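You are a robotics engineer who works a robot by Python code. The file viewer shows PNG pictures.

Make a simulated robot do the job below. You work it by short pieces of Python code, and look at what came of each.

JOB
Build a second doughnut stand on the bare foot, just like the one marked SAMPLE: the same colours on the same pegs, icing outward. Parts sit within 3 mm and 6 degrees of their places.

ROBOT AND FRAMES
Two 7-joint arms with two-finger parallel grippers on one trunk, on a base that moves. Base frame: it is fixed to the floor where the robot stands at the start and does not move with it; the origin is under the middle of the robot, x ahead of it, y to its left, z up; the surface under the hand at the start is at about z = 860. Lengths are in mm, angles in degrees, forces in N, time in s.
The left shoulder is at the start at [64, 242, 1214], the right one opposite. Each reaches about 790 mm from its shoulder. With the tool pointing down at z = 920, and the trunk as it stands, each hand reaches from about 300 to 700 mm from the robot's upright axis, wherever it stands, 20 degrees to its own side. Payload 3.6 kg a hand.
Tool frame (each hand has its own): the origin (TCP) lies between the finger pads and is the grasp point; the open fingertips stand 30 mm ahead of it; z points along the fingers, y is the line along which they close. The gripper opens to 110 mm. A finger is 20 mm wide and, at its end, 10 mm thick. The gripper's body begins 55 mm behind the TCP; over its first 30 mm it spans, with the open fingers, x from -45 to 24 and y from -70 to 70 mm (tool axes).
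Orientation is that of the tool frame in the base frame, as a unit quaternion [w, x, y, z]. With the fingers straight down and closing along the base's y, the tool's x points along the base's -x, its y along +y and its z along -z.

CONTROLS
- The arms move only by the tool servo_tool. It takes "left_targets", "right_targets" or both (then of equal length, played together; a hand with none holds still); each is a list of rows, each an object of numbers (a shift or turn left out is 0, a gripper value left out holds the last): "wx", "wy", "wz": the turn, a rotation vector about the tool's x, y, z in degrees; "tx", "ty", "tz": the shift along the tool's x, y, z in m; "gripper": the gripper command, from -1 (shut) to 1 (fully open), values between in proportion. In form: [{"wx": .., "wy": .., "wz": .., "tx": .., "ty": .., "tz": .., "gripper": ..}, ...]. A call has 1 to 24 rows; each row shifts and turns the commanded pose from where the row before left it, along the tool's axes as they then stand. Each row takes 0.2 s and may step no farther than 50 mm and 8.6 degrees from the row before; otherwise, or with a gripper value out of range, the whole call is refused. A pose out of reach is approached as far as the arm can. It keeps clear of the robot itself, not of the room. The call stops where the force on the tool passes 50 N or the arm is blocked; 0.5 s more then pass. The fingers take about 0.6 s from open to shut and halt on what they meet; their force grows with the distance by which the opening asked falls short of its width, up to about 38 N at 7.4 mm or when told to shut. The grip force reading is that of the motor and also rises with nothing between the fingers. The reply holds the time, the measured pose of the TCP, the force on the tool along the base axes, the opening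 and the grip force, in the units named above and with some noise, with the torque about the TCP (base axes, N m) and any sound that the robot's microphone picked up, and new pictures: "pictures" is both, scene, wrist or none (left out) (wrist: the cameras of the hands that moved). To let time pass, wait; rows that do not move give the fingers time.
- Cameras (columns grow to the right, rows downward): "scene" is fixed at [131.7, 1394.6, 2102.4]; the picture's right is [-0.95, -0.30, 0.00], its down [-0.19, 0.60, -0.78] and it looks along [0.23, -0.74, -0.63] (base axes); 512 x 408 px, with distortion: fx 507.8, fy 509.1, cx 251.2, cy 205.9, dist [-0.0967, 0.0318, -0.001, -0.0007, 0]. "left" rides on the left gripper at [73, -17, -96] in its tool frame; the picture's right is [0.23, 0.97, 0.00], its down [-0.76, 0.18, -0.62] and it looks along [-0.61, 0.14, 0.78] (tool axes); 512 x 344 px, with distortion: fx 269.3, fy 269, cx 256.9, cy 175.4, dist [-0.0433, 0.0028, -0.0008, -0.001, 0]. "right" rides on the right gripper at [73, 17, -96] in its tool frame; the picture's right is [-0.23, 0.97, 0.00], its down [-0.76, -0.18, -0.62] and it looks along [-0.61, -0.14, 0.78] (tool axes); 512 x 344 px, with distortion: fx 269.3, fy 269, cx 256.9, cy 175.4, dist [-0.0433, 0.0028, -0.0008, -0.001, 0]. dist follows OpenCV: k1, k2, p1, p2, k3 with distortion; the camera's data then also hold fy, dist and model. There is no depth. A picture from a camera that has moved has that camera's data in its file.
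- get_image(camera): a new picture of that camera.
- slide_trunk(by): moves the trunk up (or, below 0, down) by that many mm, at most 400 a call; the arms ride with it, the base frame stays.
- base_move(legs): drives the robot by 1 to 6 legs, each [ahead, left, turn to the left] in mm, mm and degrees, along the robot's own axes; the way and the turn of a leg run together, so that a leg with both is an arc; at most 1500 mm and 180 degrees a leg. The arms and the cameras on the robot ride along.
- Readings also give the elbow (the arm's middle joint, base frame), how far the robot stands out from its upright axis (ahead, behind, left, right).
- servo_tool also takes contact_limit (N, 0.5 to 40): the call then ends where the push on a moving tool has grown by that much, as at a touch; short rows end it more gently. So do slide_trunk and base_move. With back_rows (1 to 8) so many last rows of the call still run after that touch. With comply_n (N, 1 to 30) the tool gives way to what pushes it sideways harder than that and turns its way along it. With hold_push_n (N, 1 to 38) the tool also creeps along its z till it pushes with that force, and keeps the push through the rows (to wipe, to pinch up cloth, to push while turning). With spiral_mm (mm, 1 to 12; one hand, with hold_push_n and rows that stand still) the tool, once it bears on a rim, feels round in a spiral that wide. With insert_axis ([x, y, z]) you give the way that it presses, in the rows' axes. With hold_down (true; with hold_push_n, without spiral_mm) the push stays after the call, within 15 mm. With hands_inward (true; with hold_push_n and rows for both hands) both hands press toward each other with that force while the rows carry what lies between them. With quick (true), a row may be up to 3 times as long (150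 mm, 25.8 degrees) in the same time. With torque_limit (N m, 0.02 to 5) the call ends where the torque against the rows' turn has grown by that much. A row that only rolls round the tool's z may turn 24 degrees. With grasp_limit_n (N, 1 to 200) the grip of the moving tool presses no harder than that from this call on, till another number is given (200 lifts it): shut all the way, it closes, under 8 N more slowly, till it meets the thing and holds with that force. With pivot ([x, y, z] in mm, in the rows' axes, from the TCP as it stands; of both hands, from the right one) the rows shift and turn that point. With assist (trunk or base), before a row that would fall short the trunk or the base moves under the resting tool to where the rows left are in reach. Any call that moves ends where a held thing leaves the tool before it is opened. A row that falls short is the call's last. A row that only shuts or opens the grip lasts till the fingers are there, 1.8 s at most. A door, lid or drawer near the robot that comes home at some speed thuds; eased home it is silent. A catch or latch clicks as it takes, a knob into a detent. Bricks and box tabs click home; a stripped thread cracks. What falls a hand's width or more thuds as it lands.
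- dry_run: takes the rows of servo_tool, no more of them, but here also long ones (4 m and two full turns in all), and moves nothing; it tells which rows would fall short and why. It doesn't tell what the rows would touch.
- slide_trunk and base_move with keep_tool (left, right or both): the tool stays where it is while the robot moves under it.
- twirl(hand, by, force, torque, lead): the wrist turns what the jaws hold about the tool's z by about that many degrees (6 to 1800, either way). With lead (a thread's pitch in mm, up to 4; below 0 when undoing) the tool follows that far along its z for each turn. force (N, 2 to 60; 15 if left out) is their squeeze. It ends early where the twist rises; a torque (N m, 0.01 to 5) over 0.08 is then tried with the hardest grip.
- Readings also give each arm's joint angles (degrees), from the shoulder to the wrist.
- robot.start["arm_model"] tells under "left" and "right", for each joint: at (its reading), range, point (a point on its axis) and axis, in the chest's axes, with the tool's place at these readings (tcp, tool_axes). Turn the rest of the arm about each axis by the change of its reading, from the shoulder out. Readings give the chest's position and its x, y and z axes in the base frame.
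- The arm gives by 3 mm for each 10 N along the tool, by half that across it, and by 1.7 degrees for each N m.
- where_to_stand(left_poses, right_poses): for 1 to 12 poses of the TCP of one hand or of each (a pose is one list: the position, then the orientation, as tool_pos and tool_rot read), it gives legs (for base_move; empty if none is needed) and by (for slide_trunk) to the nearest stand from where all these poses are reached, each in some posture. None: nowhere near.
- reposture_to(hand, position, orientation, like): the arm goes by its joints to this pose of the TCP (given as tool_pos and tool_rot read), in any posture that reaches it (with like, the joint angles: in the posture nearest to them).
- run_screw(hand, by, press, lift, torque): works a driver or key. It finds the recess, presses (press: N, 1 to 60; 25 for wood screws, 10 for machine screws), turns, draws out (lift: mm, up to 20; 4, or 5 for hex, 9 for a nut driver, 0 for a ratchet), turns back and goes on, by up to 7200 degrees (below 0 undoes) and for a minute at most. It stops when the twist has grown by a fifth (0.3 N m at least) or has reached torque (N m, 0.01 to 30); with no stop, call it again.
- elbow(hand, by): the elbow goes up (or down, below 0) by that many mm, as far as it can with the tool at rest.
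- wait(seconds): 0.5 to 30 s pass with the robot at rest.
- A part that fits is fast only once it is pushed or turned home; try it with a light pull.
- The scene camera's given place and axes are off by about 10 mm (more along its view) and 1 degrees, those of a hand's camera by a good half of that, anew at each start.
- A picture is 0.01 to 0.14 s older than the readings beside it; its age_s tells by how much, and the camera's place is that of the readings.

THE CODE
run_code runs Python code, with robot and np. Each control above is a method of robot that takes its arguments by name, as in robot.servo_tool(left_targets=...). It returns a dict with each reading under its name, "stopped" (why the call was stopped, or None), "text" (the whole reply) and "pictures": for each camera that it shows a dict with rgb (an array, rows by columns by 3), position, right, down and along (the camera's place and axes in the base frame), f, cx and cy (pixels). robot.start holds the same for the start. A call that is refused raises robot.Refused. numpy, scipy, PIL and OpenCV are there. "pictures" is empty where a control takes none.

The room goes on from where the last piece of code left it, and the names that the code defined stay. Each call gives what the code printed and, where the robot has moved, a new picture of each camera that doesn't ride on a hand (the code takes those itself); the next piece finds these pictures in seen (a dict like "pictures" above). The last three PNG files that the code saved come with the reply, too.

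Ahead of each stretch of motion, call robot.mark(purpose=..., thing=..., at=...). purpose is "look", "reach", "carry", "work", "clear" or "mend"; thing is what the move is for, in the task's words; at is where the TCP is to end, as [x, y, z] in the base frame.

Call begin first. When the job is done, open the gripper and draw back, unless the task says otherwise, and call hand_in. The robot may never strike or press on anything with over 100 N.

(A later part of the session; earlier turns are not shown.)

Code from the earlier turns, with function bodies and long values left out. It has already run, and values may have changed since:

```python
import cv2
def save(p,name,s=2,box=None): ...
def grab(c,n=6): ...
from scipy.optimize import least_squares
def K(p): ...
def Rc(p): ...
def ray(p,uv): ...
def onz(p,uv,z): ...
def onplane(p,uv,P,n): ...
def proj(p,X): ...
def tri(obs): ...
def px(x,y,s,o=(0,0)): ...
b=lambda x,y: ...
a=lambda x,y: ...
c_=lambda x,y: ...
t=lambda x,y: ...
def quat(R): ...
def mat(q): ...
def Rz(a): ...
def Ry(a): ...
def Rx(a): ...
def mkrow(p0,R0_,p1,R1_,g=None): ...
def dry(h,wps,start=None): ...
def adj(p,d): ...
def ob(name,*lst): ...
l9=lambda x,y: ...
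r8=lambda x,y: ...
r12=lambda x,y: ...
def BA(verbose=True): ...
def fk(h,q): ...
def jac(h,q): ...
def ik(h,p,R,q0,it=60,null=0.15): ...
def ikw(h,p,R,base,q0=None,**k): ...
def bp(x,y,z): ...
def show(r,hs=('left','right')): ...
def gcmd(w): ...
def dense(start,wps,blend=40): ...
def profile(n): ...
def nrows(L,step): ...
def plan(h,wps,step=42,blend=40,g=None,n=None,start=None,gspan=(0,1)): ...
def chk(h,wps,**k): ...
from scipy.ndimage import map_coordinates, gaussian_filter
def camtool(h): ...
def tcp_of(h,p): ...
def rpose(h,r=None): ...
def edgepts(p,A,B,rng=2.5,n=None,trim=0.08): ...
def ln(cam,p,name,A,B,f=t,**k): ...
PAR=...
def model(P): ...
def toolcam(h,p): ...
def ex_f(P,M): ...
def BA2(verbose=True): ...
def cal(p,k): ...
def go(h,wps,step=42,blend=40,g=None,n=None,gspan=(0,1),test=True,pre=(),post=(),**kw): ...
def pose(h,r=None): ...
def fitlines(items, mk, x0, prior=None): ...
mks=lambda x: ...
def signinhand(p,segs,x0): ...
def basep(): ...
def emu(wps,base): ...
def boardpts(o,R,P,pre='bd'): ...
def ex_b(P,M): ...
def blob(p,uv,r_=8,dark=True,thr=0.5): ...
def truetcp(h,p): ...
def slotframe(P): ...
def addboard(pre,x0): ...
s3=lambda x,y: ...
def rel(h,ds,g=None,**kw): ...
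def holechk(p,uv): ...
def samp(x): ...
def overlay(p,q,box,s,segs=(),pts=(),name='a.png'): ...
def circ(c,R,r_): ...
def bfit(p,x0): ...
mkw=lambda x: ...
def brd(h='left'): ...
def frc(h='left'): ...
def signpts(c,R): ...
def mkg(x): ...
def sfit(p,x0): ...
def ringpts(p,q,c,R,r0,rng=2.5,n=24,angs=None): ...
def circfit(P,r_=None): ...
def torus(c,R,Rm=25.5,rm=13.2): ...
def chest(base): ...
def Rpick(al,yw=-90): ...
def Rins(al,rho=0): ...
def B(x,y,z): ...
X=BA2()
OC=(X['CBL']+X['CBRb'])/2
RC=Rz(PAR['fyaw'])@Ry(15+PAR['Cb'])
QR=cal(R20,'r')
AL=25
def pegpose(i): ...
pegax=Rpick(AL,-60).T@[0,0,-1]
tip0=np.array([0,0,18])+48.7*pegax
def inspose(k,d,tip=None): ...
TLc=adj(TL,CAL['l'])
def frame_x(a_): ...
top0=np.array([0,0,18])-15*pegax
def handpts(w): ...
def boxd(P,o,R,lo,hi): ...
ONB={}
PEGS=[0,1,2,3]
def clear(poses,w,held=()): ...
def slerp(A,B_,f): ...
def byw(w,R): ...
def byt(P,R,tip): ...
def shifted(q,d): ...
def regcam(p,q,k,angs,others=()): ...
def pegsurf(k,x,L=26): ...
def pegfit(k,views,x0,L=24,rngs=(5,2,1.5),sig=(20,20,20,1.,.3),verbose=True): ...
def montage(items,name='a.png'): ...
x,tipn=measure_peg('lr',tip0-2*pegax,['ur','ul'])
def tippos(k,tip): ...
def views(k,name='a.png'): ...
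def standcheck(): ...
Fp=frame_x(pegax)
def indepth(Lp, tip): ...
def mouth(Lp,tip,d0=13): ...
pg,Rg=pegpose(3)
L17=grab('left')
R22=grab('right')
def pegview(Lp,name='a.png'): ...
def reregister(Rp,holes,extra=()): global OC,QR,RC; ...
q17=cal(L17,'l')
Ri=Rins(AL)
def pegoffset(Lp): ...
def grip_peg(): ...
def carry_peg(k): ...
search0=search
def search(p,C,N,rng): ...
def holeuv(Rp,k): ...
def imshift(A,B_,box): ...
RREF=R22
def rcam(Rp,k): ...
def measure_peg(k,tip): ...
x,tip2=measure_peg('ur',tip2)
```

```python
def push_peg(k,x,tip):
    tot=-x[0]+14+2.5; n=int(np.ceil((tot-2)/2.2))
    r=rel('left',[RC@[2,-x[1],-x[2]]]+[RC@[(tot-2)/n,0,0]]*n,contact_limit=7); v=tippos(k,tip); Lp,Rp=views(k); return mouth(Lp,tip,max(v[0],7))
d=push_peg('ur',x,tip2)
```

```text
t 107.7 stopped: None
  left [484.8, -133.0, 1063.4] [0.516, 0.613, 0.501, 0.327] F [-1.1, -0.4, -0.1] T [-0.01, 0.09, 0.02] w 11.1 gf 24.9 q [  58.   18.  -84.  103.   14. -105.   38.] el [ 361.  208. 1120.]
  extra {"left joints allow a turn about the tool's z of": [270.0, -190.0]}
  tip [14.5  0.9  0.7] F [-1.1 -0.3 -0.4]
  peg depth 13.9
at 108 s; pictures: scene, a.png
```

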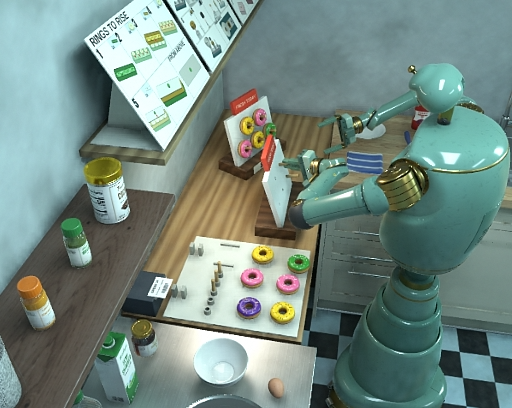

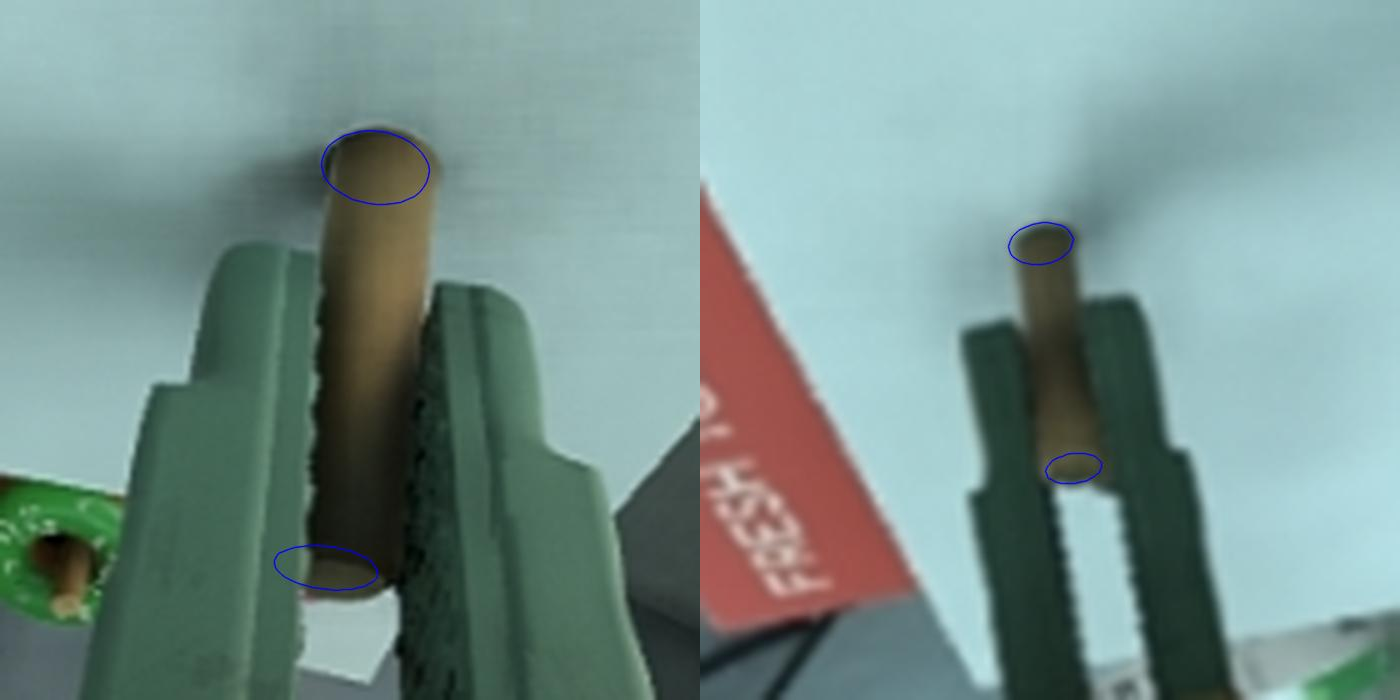

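```python
def release_and_fetch(k,i):
    global pg,Rg
    r=rel('left',[RC@[2,0,0]]); tippos(k,tip2)
    ONB[k]=False; pg,Rg=pegpose(i); PEGS.remove(i); pl,Rl=pose('left')
    robot.mark(purpose='clear',thing='peg',at=list(pl-45*Rl[:,2]))
    r=show(robot.servo_tool(left_targets=[{'gripper':gcmd(36)}]),())
    robot.mark(purpose='reach',thing='peg',at=list(pg))
    via=byt(B(-50,150,80),slerp(Rg,Ri,.9),tip0); pa=pg+[0.3,-1.2,1.8]
    wl=[(pl-45*Rl[:,2],Rl),via,(pa-60*Rg[:,2]+[0,0,15],Rg),(pa,Rg)]
    print(clear(plan('left',wl,step=44,blend=[20,90,40])[1][1:-2],36))
    r=go('left',wl,step=44,blend=[20,90,40]); print(pose('left')[0]-pg); pegview(grab('left',3),'c.png')
release_and_fetch('ur',2)
R23=grab('right'); save(R23,'b.png',5,(160,0,420,180)); print(imshift(RREF,R23,(185,75,235,150))); RREF=R23
```

```text
t 108.0 stopped: None
  left [484.9, -133.0, 1063.3] [0.517, 0.612, 0.501, 0.327] F [-2.5, 1.1, 1.0] T [0.0, -0.01, 0.03] w 11.1 gf 25.3 q [  58.   18.  -84.  103.   14. -105.   38.] el [ 361.  208. 1120.]
  extra {"left joints allow a turn about the tool's z of": [270.0, -190.0]}
  tip [14.6  0.9  0.8] F [-2.5  1.4  0.3]
t 108.7 stopped: None
  extra {'left_mean force': [-1.01, 0.29, 0.35], 'right_mean force': [0.02, 0.12, -0.07], "left joints allow a turn about the tool's z of": [270.0, -190.0]}
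{'pegur': (15, 0)}
t 112.9 stopped: None
  left [595.1, 384.3, 931.5] [0.192, 0.441, 0.871, -0.098] F [-0.2, 0.3, -0.3] T [-0.01, 0.0, -0.01] w 35.9 gf 0.0 q [ 55.  76. -79.  69. 128. -52. -40.] el [ 289.  483. 1236.]
  extra {"left joints allow a turn about the tool's z of": [130.0, -220.0]}
[-1.4 -1.4 -0.1]
[0.4 0.4]
at 113 s; pictures: scene, c.png, b.png
```

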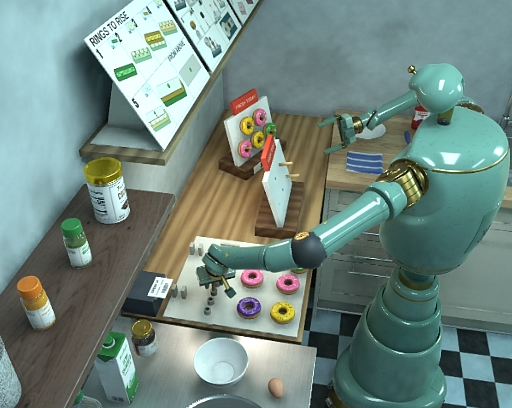

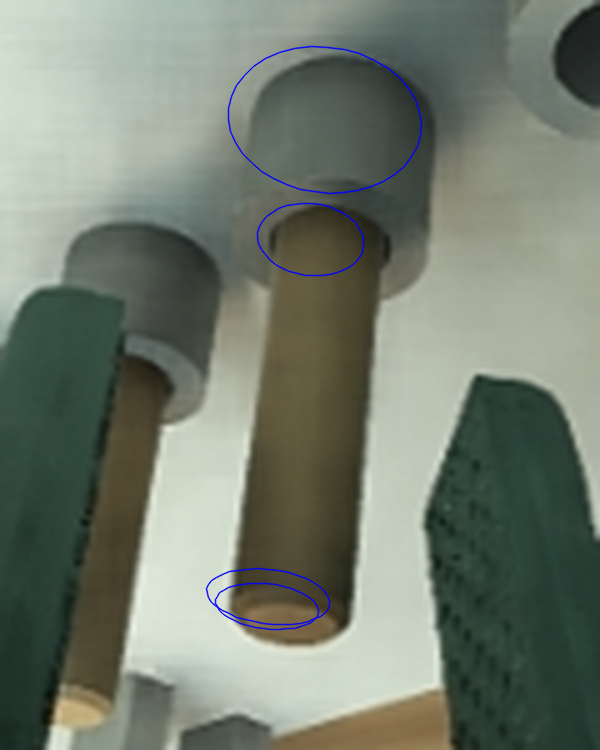

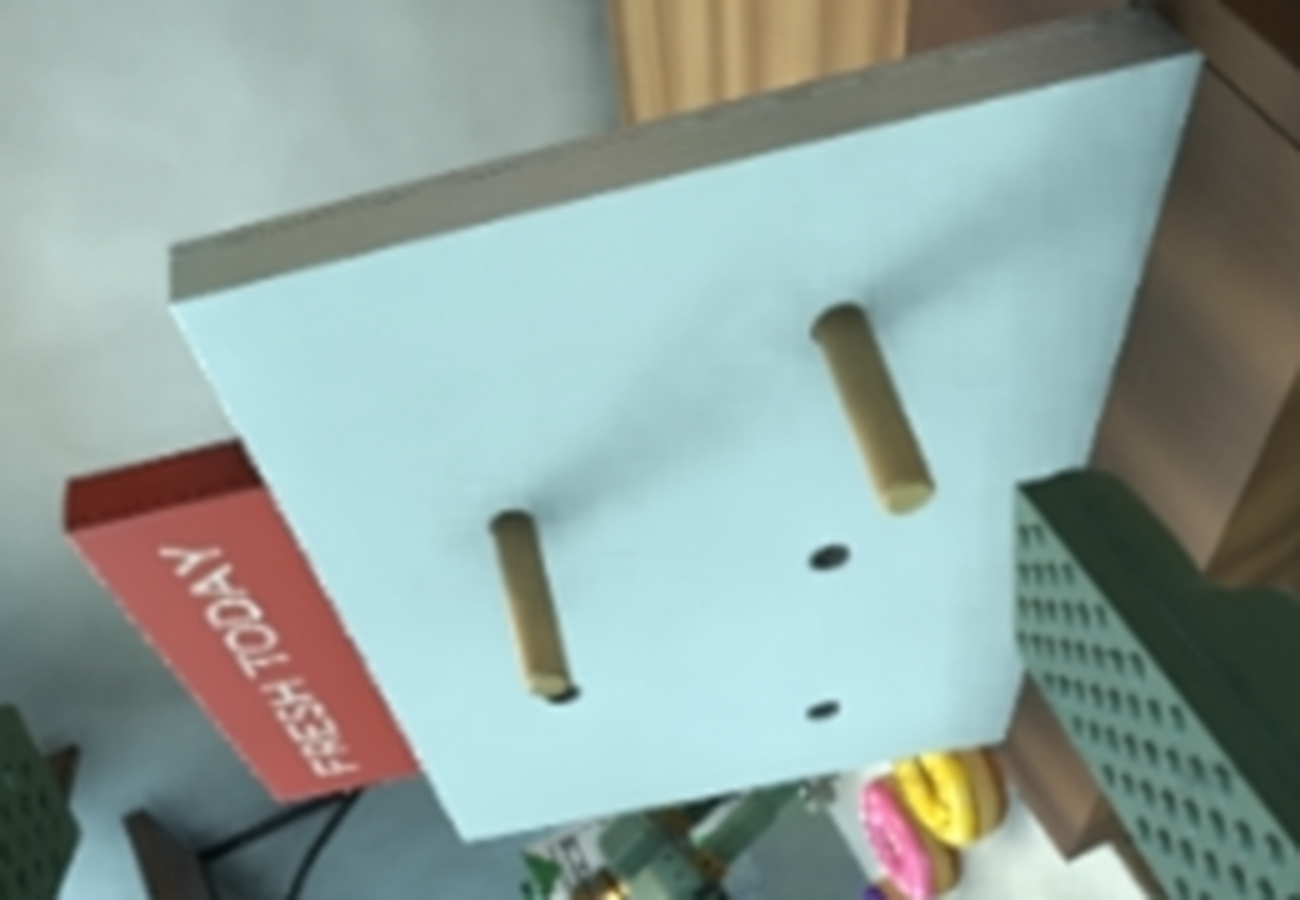

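```python
RREF=R22
def carry_peg(k):
    tp,tR=pose('left'); robot.mark(purpose='carry',thing='peg',at=list(inspose(k,-14,tipn)[0]))
    via=byt(B(-50,150,80),slerp(Rg,Ri,.9),tip0); wps=[(tp+[0,0,85],tR),via,inspose(k,35,tipn),inspose(k,10,tipn)]
    print(clear(plan('left',wps,step=44,blend=[35,90,15])[1][2:-3],12,[tip0]))
    return go('left',wps,step=44,blend=[35,90,15])
grip_peg(); carry_peg('lm')
x,tip2=measure_peg('lm',tipn); Lp=grab('left'); save(Lp,'b.png',2)
```

```text
peg sides [-3.7  8.4]
t 114.2 stopped: None
  left [599.2, 385.5, 932.6] [0.193, 0.44, 0.871, -0.1] F [-0.3, -0.3, 0.7] T [0.01, -0.03, -0.03] w 10.8 gf 25.5 q [ 56.  76. -78.  67. 128. -54. -40.] el [ 293.  476. 1235.]
  extra {"left joints allow a turn about the tool's z of": [130.0, -220.0]}
{'cup1': (24, 1)}
t 118.3 stopped: None
  left [430.8, -96.5, 987.7] [0.519, 0.612, 0.498, 0.328] F [0.2, 0.7, 0.1] T [-0.03, -0.03, 0.0] w 10.7 gf 25.3 q [  49.   21.  -92.  105.    4. -109.   48.] el [ 333.  236. 1083.]
  extra {"left joints allow a turn about the tool's z of": [280.0, -180.0]}
reg [ 0.    0.77 -0.52] [0.38 0.47] pred [-8.58  0.44  0.02  0.15 -0.43]
tip rel hole [-7.09  2.27  0.04] yaw,pitch [ 0.03 -0.41] bias [-0.22 -0.37] med 0.05607926319785922
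tip in tool [22.7 -0.  61.7]
at 118 s; pictures: scene, a.png, b.png
```

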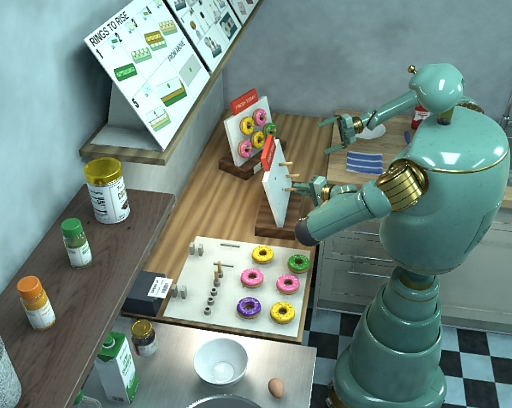

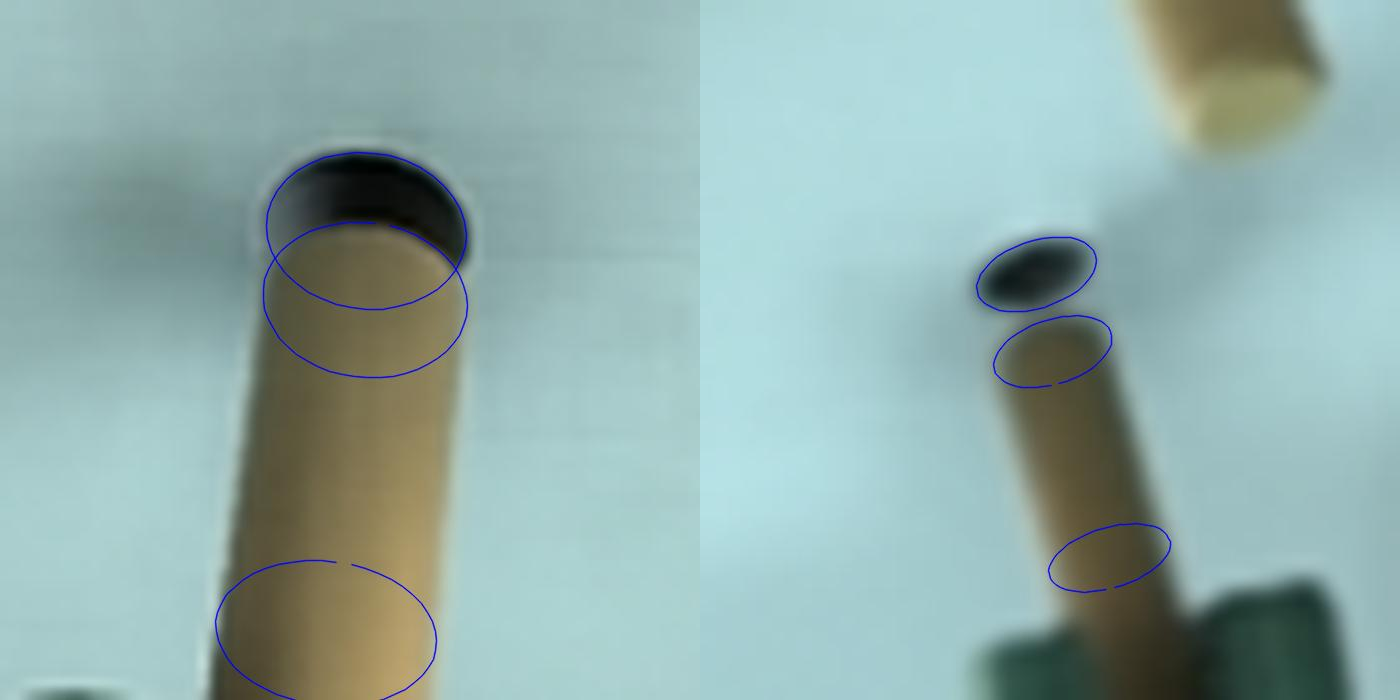

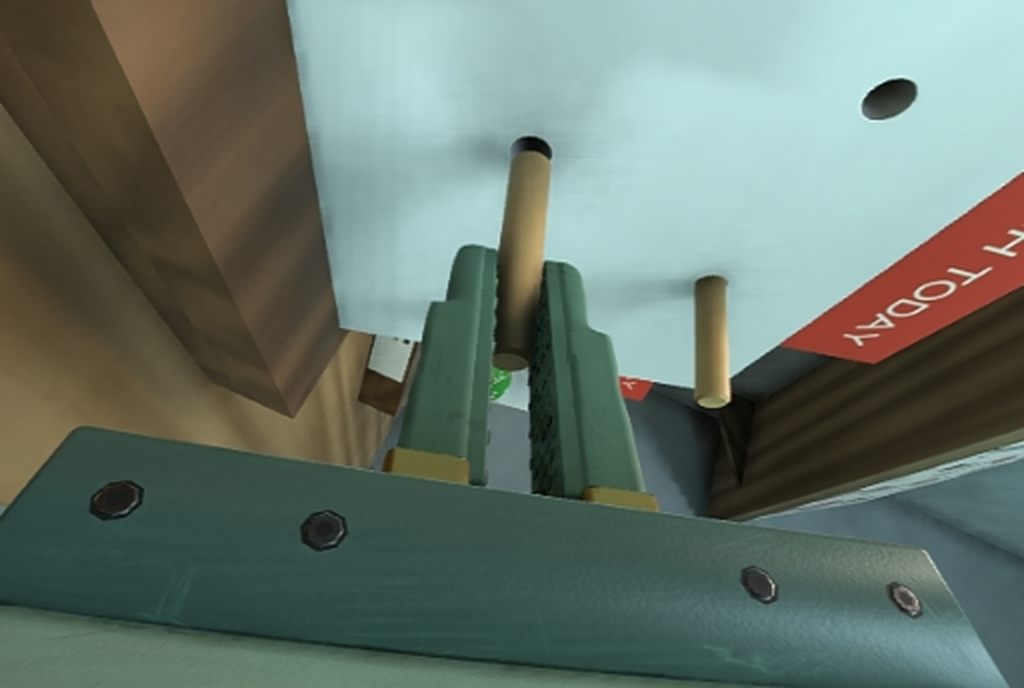

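```python
r=rel('left',[RC@[3,-x[1],-x[2]]]); x,tip2=measure_peg('lm',tip2)
Lq,Rq,xq=grab('left'),grab('right'),x.copy()
R_=RC@Rz(x[3])@Ry(x[4]); e=X['Clm']+RC@x[:3]-64*R_[:,0]
montage([(Rq,rcam(Rq,'lm')[0],e,20,16,[circ(e,R_,5),circ(e+R_[:,0],R_,6)])],'b.png')
if np.hypot(x[1],x[2])<0.9: d=push_peg('lm',x,tip2)
```

```text
t 118.8 stopped: None
  left [435.5, -98.0, 986.4] [0.519, 0.611, 0.499, 0.329] F [-0.8, 0.1, 0.3] T [-0.02, -0.04, 0.0] w 10.7 gf 24.8 q [  50.   21.  -92.  104.    4. -108.   48.] el [ 332.  236. 1085.]
  extra {"left joints allow a turn about the tool's z of": [280.0, -180.0]}
reg [-0.    1.06 -1.08] [0.42 0.46] pred [-3.09 -0.34 -0.14  0.24 -0.44]
tip rel hole [-1.09 -2.2   0.19] yaw,pitch [ 0.45 -0.39] bias [-0.08 -0.37] med 0.08064808072585165
tip in tool [21.8  0.3 64.3]
at 119 s; pictures: scene, a.png, b.png
```

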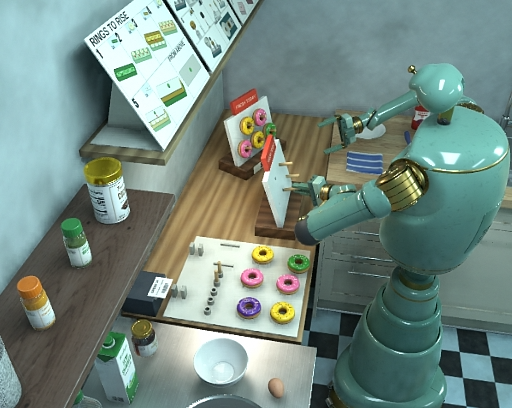

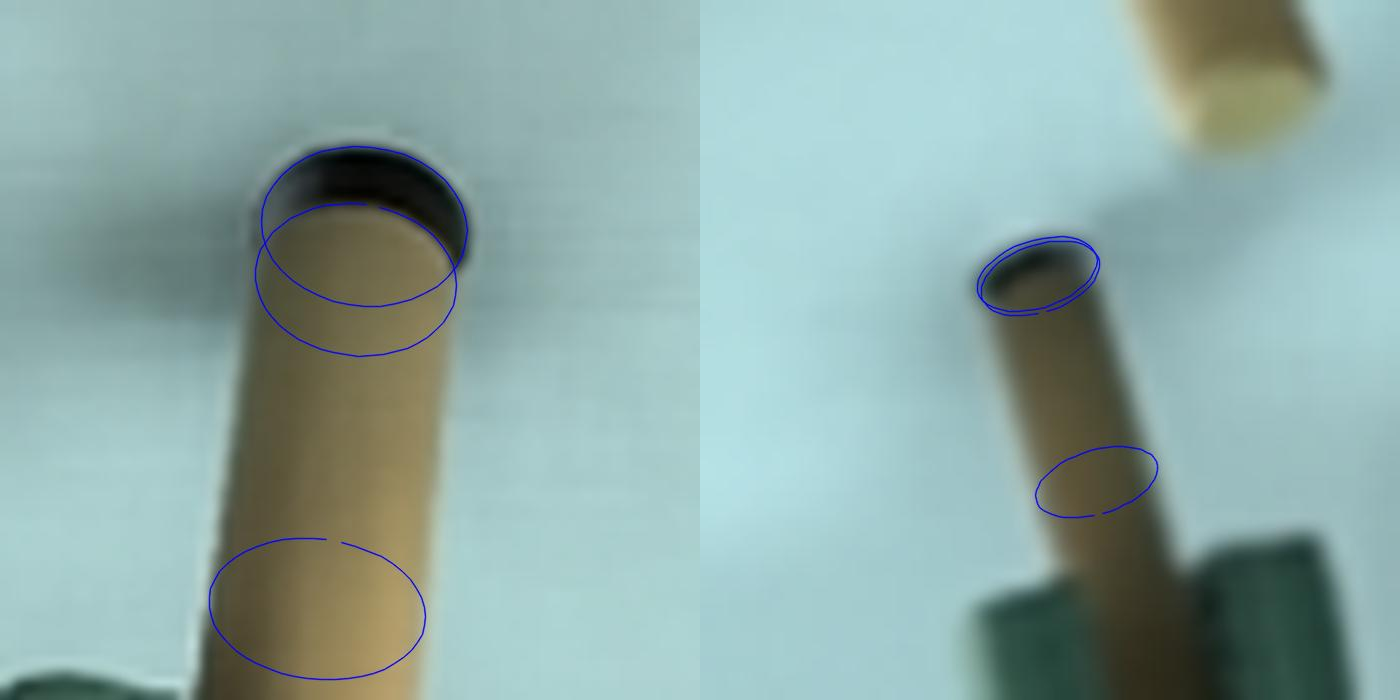

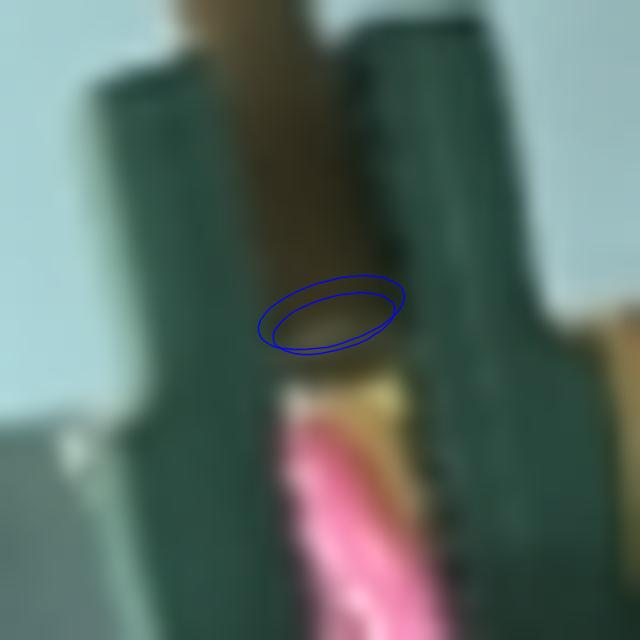

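```python
tip2=np.array([22.7,0,61.7]); x=np.array([-2.9,-0.35,0.15])
def push_peg(k,x,tip):
    tot=-x[0]+14+4; n=int(np.ceil((tot-2)/2.2))
    r=rel('left',[RC@[2,-x[1],-x[2]]]+[RC@[(tot-2)/n,0,0]]*n,contact_limit=7); v=tippos(k,tip); Lp,Rp=views(k); return mouth(Lp,tip,max(v[0],7))
d=push_peg('lm',x,tip2)
```

```text
t 120.4 stopped: stopped in row 6 (left hand): the force on the tool changed by as much as was asked; the commanded pose now lies on the row's line, as far along as the tool got
  left [439.4, -96.2, 984.3] [0.521, 0.612, 0.496, 0.329] F [-1.5, -1.6, 3.7] T [-0.03, -0.13, -0.07] w 10.7 gf 24.7 q [  50.   22.  -93.  104.    3. -107.   48.] el [ 335.  237. 1084.]
  extra {"left joints allow a turn about the tool's z of": [280.0, -180.0], 'stopped in row 6 (left hand)': "the force on the tool changed by as much as was asked; the commanded pose now lies on the row's line, as far along as the tool got"}
  tip [ 0.9  0.3 -0.7] F [-2.7 -1.4  3.1]
  peg depth 0.7
at 120 s; pictures: scene, a.png
```

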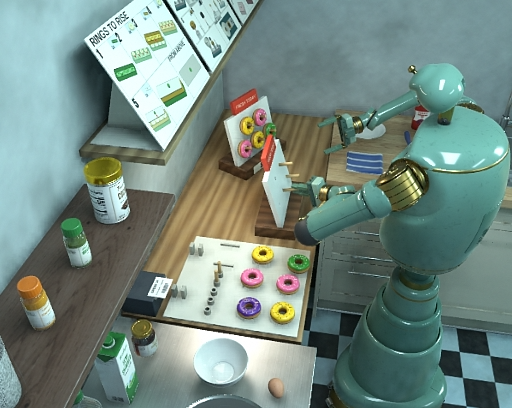

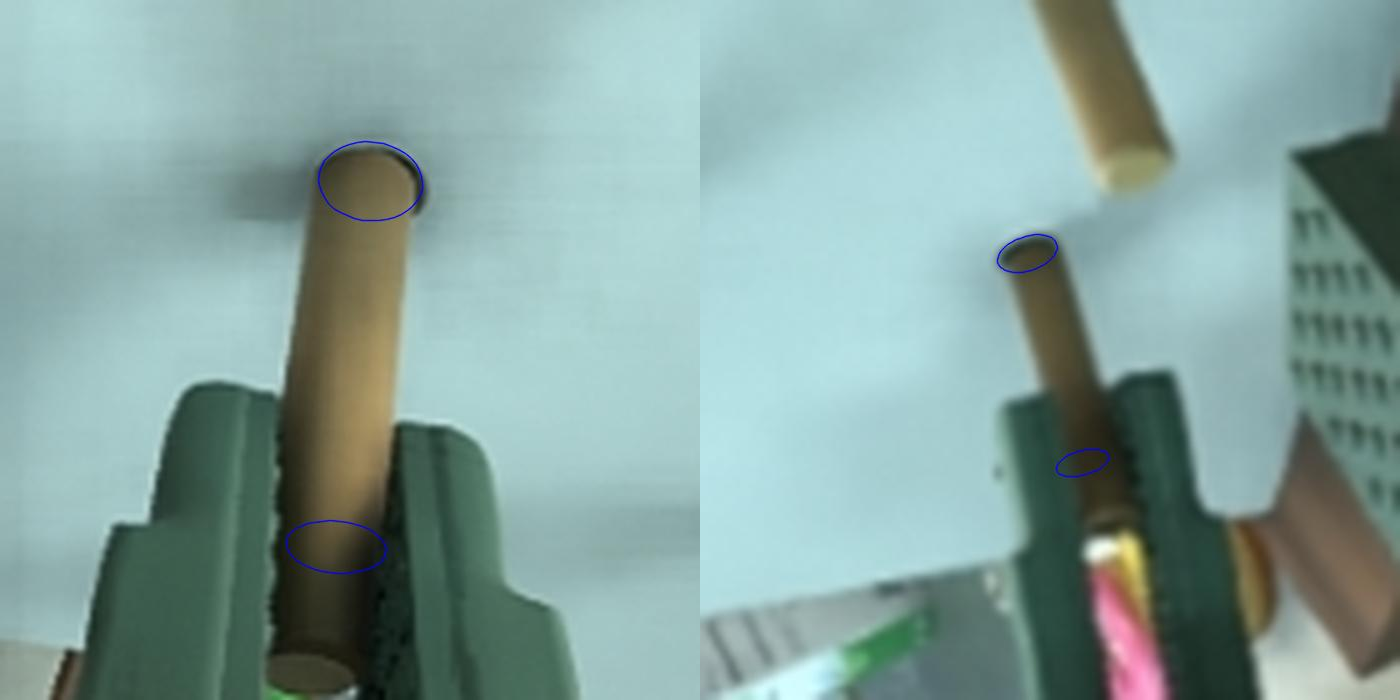

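```python
def nudge_push(k,dy,dz,tip,d0):
    tot=14-d0+2.5; n=int(np.ceil(tot/2.2))
    r=rel('left',[RC@[-0.3,dy,dz]]+[RC@[tot/n,0,0]]*n,contact_limit=7); v=tippos(k,tip); Lp,Rp=views(k); return mouth(Lp,tip,max(v[0],7))
d=nudge_push('lm',-0.5,1.2,tip2,0.7)
```

```text
t 122.5 stopped: None
  left [451.3, -96.6, 981.3] [0.521, 0.612, 0.497, 0.329] F [-4.5, -0.7, 4.5] T [-0.01, -0.1, 0.0] w 10.7 gf 24.8 q [  51.   22.  -93.  102.    3. -104.   48.] el [ 338.  238. 1090.]
  extra {"left joints allow a turn about the tool's z of": [270.0, -180.0]}
  tip [13.  -0.3  0.1] F [-5.6 -0.1  3.1]
  peg depth 13.3
at 123 s; pictures: scene, a.png
```

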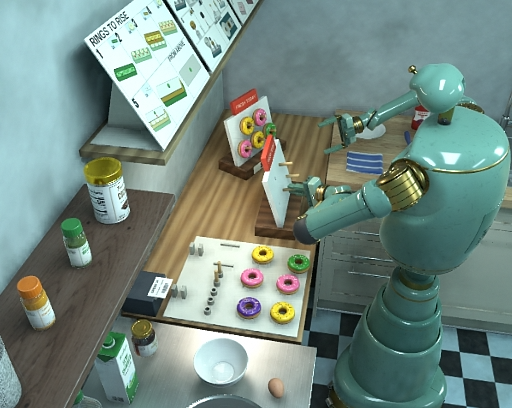

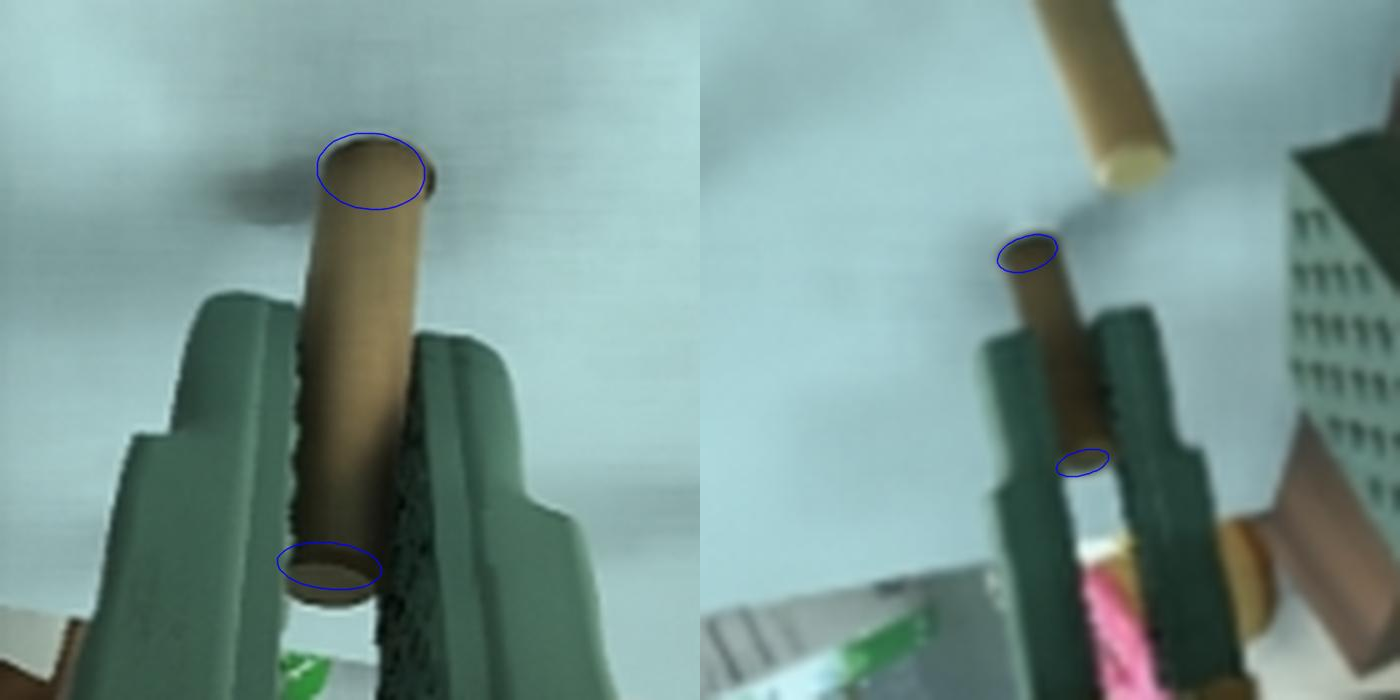

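```python
def release_and_fetch(k,i,last=(2,0,0)):
    global pg,Rg
    if last is not None: r=rel('left',[RC@np.array(last)]); tippos(k,tip2)
    assert mouth(grab('left',3),tip2)>13
    ONB[k]=False; pg,Rg=pegpose(i); PEGS.remove(i); pl,Rl=pose('left')
    robot.mark(purpose='clear',thing='peg',at=list(pl-45*Rl[:,2]))
    r=show(robot.servo_tool(left_targets=[{'gripper':gcmd(36)}]),())
    robot.mark(purpose='reach',thing='peg',at=list(pg))
    via=byt(B(-50,150,80),slerp(Rg,Ri,.9),tip0); pa=pg+[0.3,-0.8,1.5]
    wl=[(pl-45*Rl[:,2],Rl),via,(pa-60*Rg[:,2]+[0,0,15],Rg),(pa,Rg)]
    print(clear(plan('left',wl,step=44,blend=[20,90,40])[1][1:-2],36))
    r=go('left',wl,step=44,blend=[20,90,40]); print(pose('left')[0]-pg); pegview(grab('left',3),'c.png')
release_and_fetch('lm',1,(1,0,0.8))
R23=grab('right'); save(R23,'b.png',5,(160,0,420,180))
```

```text
t 122.9 stopped: None
  left [451.4, -96.6, 981.5] [0.519, 0.612, 0.499, 0.329] F [-6.6, 1.1, 0.9] T [0.03, 0.02, 0.09] w 10.7 gf 24.9 q [  51.   22.  -92.  102.    3. -104.   47.] el [ 338.  238. 1090.]
  extra {"left joints allow a turn about the tool's z of": [270.0, -180.0]}
  tip [13.7 -0.2 -0.1] F [-6.4  1.9 -0.9]
  peg depth 13.4
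t 124.3 stopped: None
  extra {'left_mean force': [-0.08, 0.12, 0.13], 'right_mean force': [0.0, 0.16, 0.55], "left joints allow a turn about the tool's z of": [270.0, -180.0]}
{'peglm': (19, 0)}
t 128.2 stopped: None
  left [608.0, 343.4, 931.7] [0.19, 0.441, 0.871, -0.1] F [-0.9, 0.2, -0.5] T [0.0, 0.0, -0.06] w 36.1 gf 0.1 q [ 58.  72. -79.  70. 122. -53. -32.] el [ 303.  465. 1230.]
  extra {"left joints allow a turn about the tool's z of": [140.0, -210.0]}
[ 7.1 -2.4 -0.4]
at 128 s; pictures: scene, c.png, b.png
```

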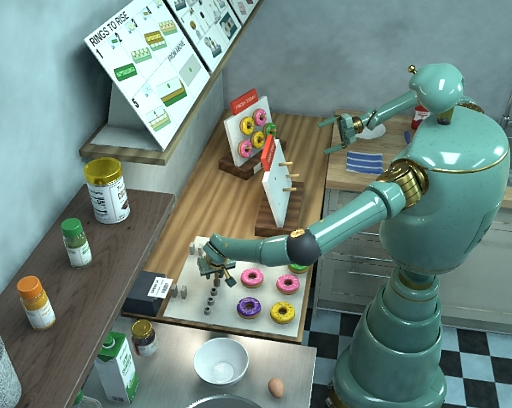

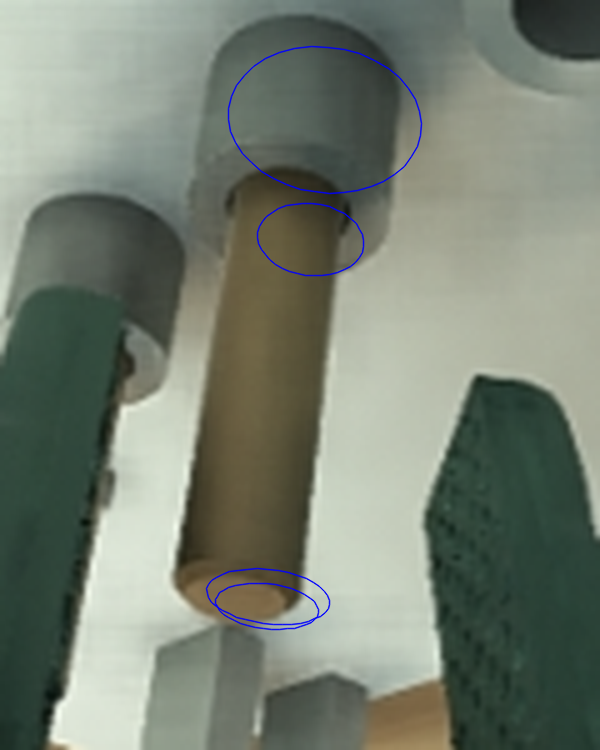

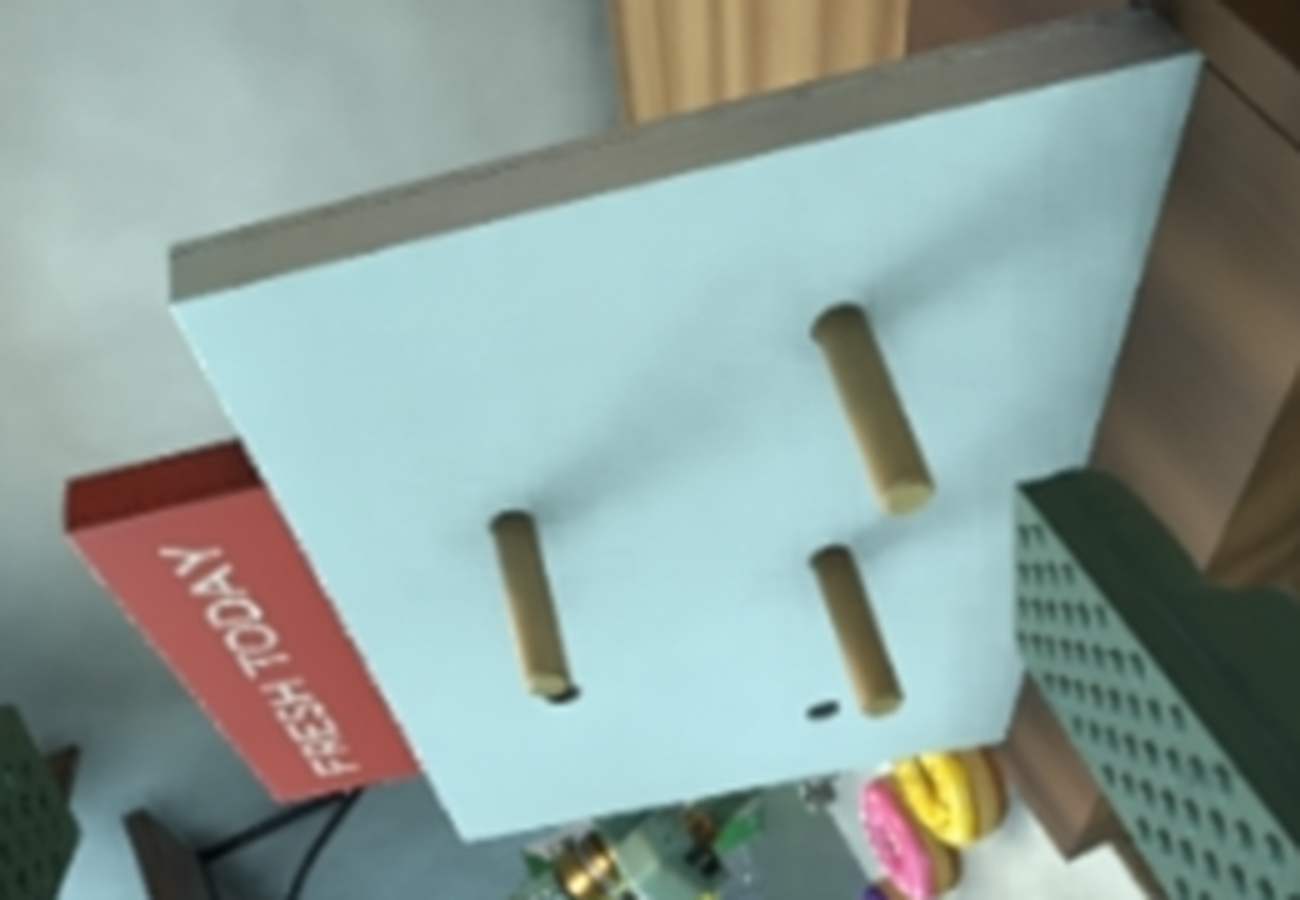

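```python
def grip_peg():
    p,R=pose('left'); e=R.T@(pg-p); print('  err in tool',e)
    if np.linalg.norm(e)<3.5: e=np.array([0,pegoffset(grab('left',3)),0])
    assert np.linalg.norm(e)<10
    r=show(robot.servo_tool(left_targets=[{'tx':float(e[0])/1000,'ty':float(e[1])/1000,'tz':float(e[2])/1000,'gripper':gcmd(28)},{'gripper':-1}],grasp_limit_n=25),('left',))
    assert 9<r['left_gripper_width']<14
def carry_peg(k,d=10):
    tp,tR=pose('left'); robot.mark(purpose='carry',thing='peg',at=list(inspose(k,-14,tipn)[0]))
    via=byt(B(-50,150,80),slerp(Rg,Ri,.9),tip0); wps=[(tp+[0,0,85],tR),via,inspose(k,35,tipn),inspose(k,d,tipn)]
    print(clear(plan('left',wps,step=44,blend=[35,90,15])[1][2:-3],12,[tip0]))
    return go('left',wps,step=44,blend=[35,90,15])
grip_peg(); carry_peg('ul',14)
x,tip2=measure_peg('ul',tipn)
```

```text
err in tool [ 5.4 -4.4 -2.9]
t 129.7 stopped: None
  left [599.3, 346.4, 932.1] [0.191, 0.44, 0.872, -0.095] F [2.0, 2.5, 0.4] T [0.15, -0.08, 0.02] w 11.2 gf 24.5 q [ 57.  74. -79.  73. 120. -51. -31.] el [ 300.  472. 1236.]
  extra {"left joints allow a turn about the tool's z of": [140.0, -210.0]}
{'cup0': (27, 1)}
t 133.4 stopped: None
  left [445.3, -45.7, 1075.0] [0.52, 0.612, 0.502, 0.322] F [-0.4, 0.5, 0.0] T [0.02, 0.0, 0.02] w 11.1 gf 24.5 q [  54.   33.  -86.  125.   15. -115.   42.] el [ 357.  291. 1118.]
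  extra {"left joints allow a turn about the tool's z of": [280.0, -200.0]}
reg [ 0.    0.65 -0.7 ] [0.29 0.45] pred [-14.54   4.08   3.64  -0.23   0.29]
tip rel hole [-14.38   2.06   3.77] yaw,pitch [-1.    0.39] bias [-0.22 -0.37] med 0.11108240692402144
tip in tool [18.6  0.1 62.1]
at 133 s; pictures: scene, a.png
```

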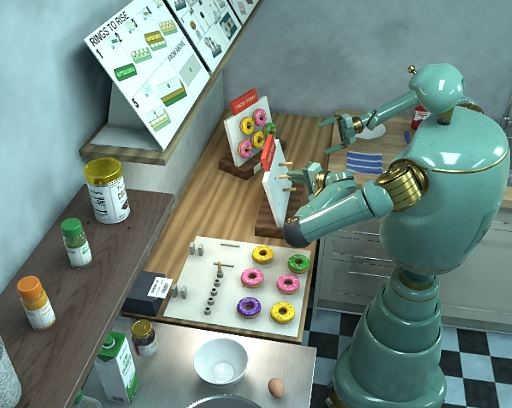

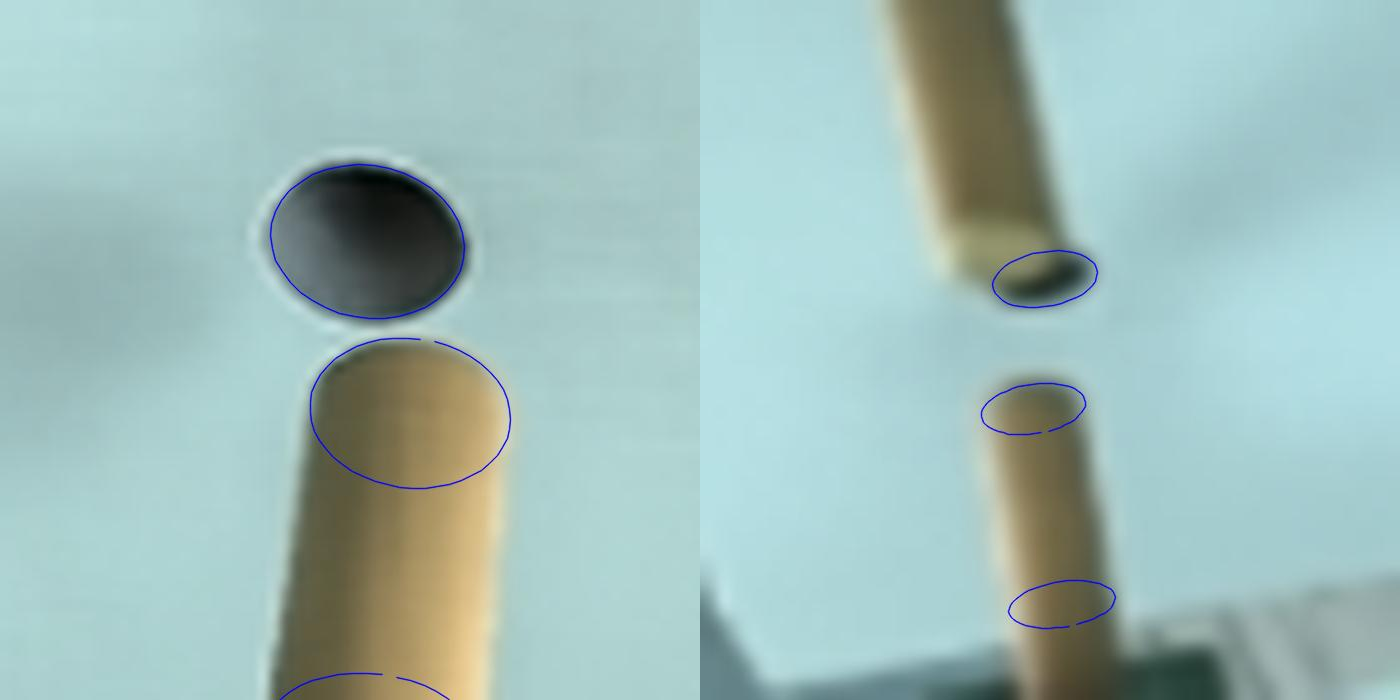

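```python
def measure_peg(k,tip,rngs=(5,3,1.5,1.5,1.2)):
    Lp=grab('left');Rp=grab('right')
    ql,dl,e1=regcam(Lp,cal(Lp,'l'),k,np.linspace(-80,80,18)); qr,sh=rcam(Rp,k)
    tp,tR=truetcp('left',Lp); x0=np.r_[RC.T@(tp+tR@tip-X['C'+k])+dl,0,0]; a_=RC.T@pose('left')[1]@pegax; x0[3]=np.degrees(a_[1]);x0[4]=-np.degrees(a_[2])
    with np.printoptions(precision=2): print('reg',dl,sh,'pred',x0)
    x=pegfit(k,[(Lp,ql),(Rp,qr)],x0,rngs=rngs)
    S=pegsurf(k,x); R_=RC@Rz(x[3])@Ry(x[4]); segs=[circ(X['C'+k],RC,6.1),S[48:96],S[96:],circ(X['C'+k]+RC@x[:3]-64*R_[:,0],R_,5)]
    montage([(Lp,ql,X['C'+k]-30*RC[:,0],70,6,segs),(Rp,qr,X['C'+k]-30*RC[:,0],30,14,segs)])
    tn=tR.T@(X['C'+k]+RC@(x[:3]-dl)-tp); print('tip in tool',tn)
    return x,tn
x,tip2=measure_peg('ul',tipn)
r=rel('left',[RC@[(-x[0]-7.5)/2,-x[1]/2,-x[2]/2]]*2); x,tip3=measure_peg('ul',tip2,(3,1.2,1.2))
```

```text
reg [ 0.    0.65 -0.7 ] [0.29 0.46] pred [-14.54   4.08   3.64  -0.23   0.29]
tip rel hole [-14.08   2.04   3.66] yaw,pitch [-0.59  0.35] bias [-0.42 -0.47] med 0.1731250217080127
tip in tool [18.8 -0.  62.4]
t 134.3 stopped: None
  left [449.2, -47.5, 1071.5] [0.52, 0.612, 0.502, 0.322] F [-0.4, -0.1, -0.9] T [-0.02, 0.02, 0.0] w 11.1 gf 24.4 q [  54.   33.  -86.  124.   14. -113.   42.] el [ 355.  290. 1120.]
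  extra {"left joints allow a turn about the tool's z of": [280.0, -200.0]}
reg [ 0.   -0.45 -0.49] [0.42 0.41] pred [-8.01 -1.84  1.38 -0.2   0.27]
tip rel hole [-9.35 -0.53  1.22] yaw,pitch [-0.48  0.31] bias [-0.53 -0.46] med 0.11646815851493875
tip in tool [19.4 -0.2 60.6]
at 134 s; pictures: scene, a.png
```

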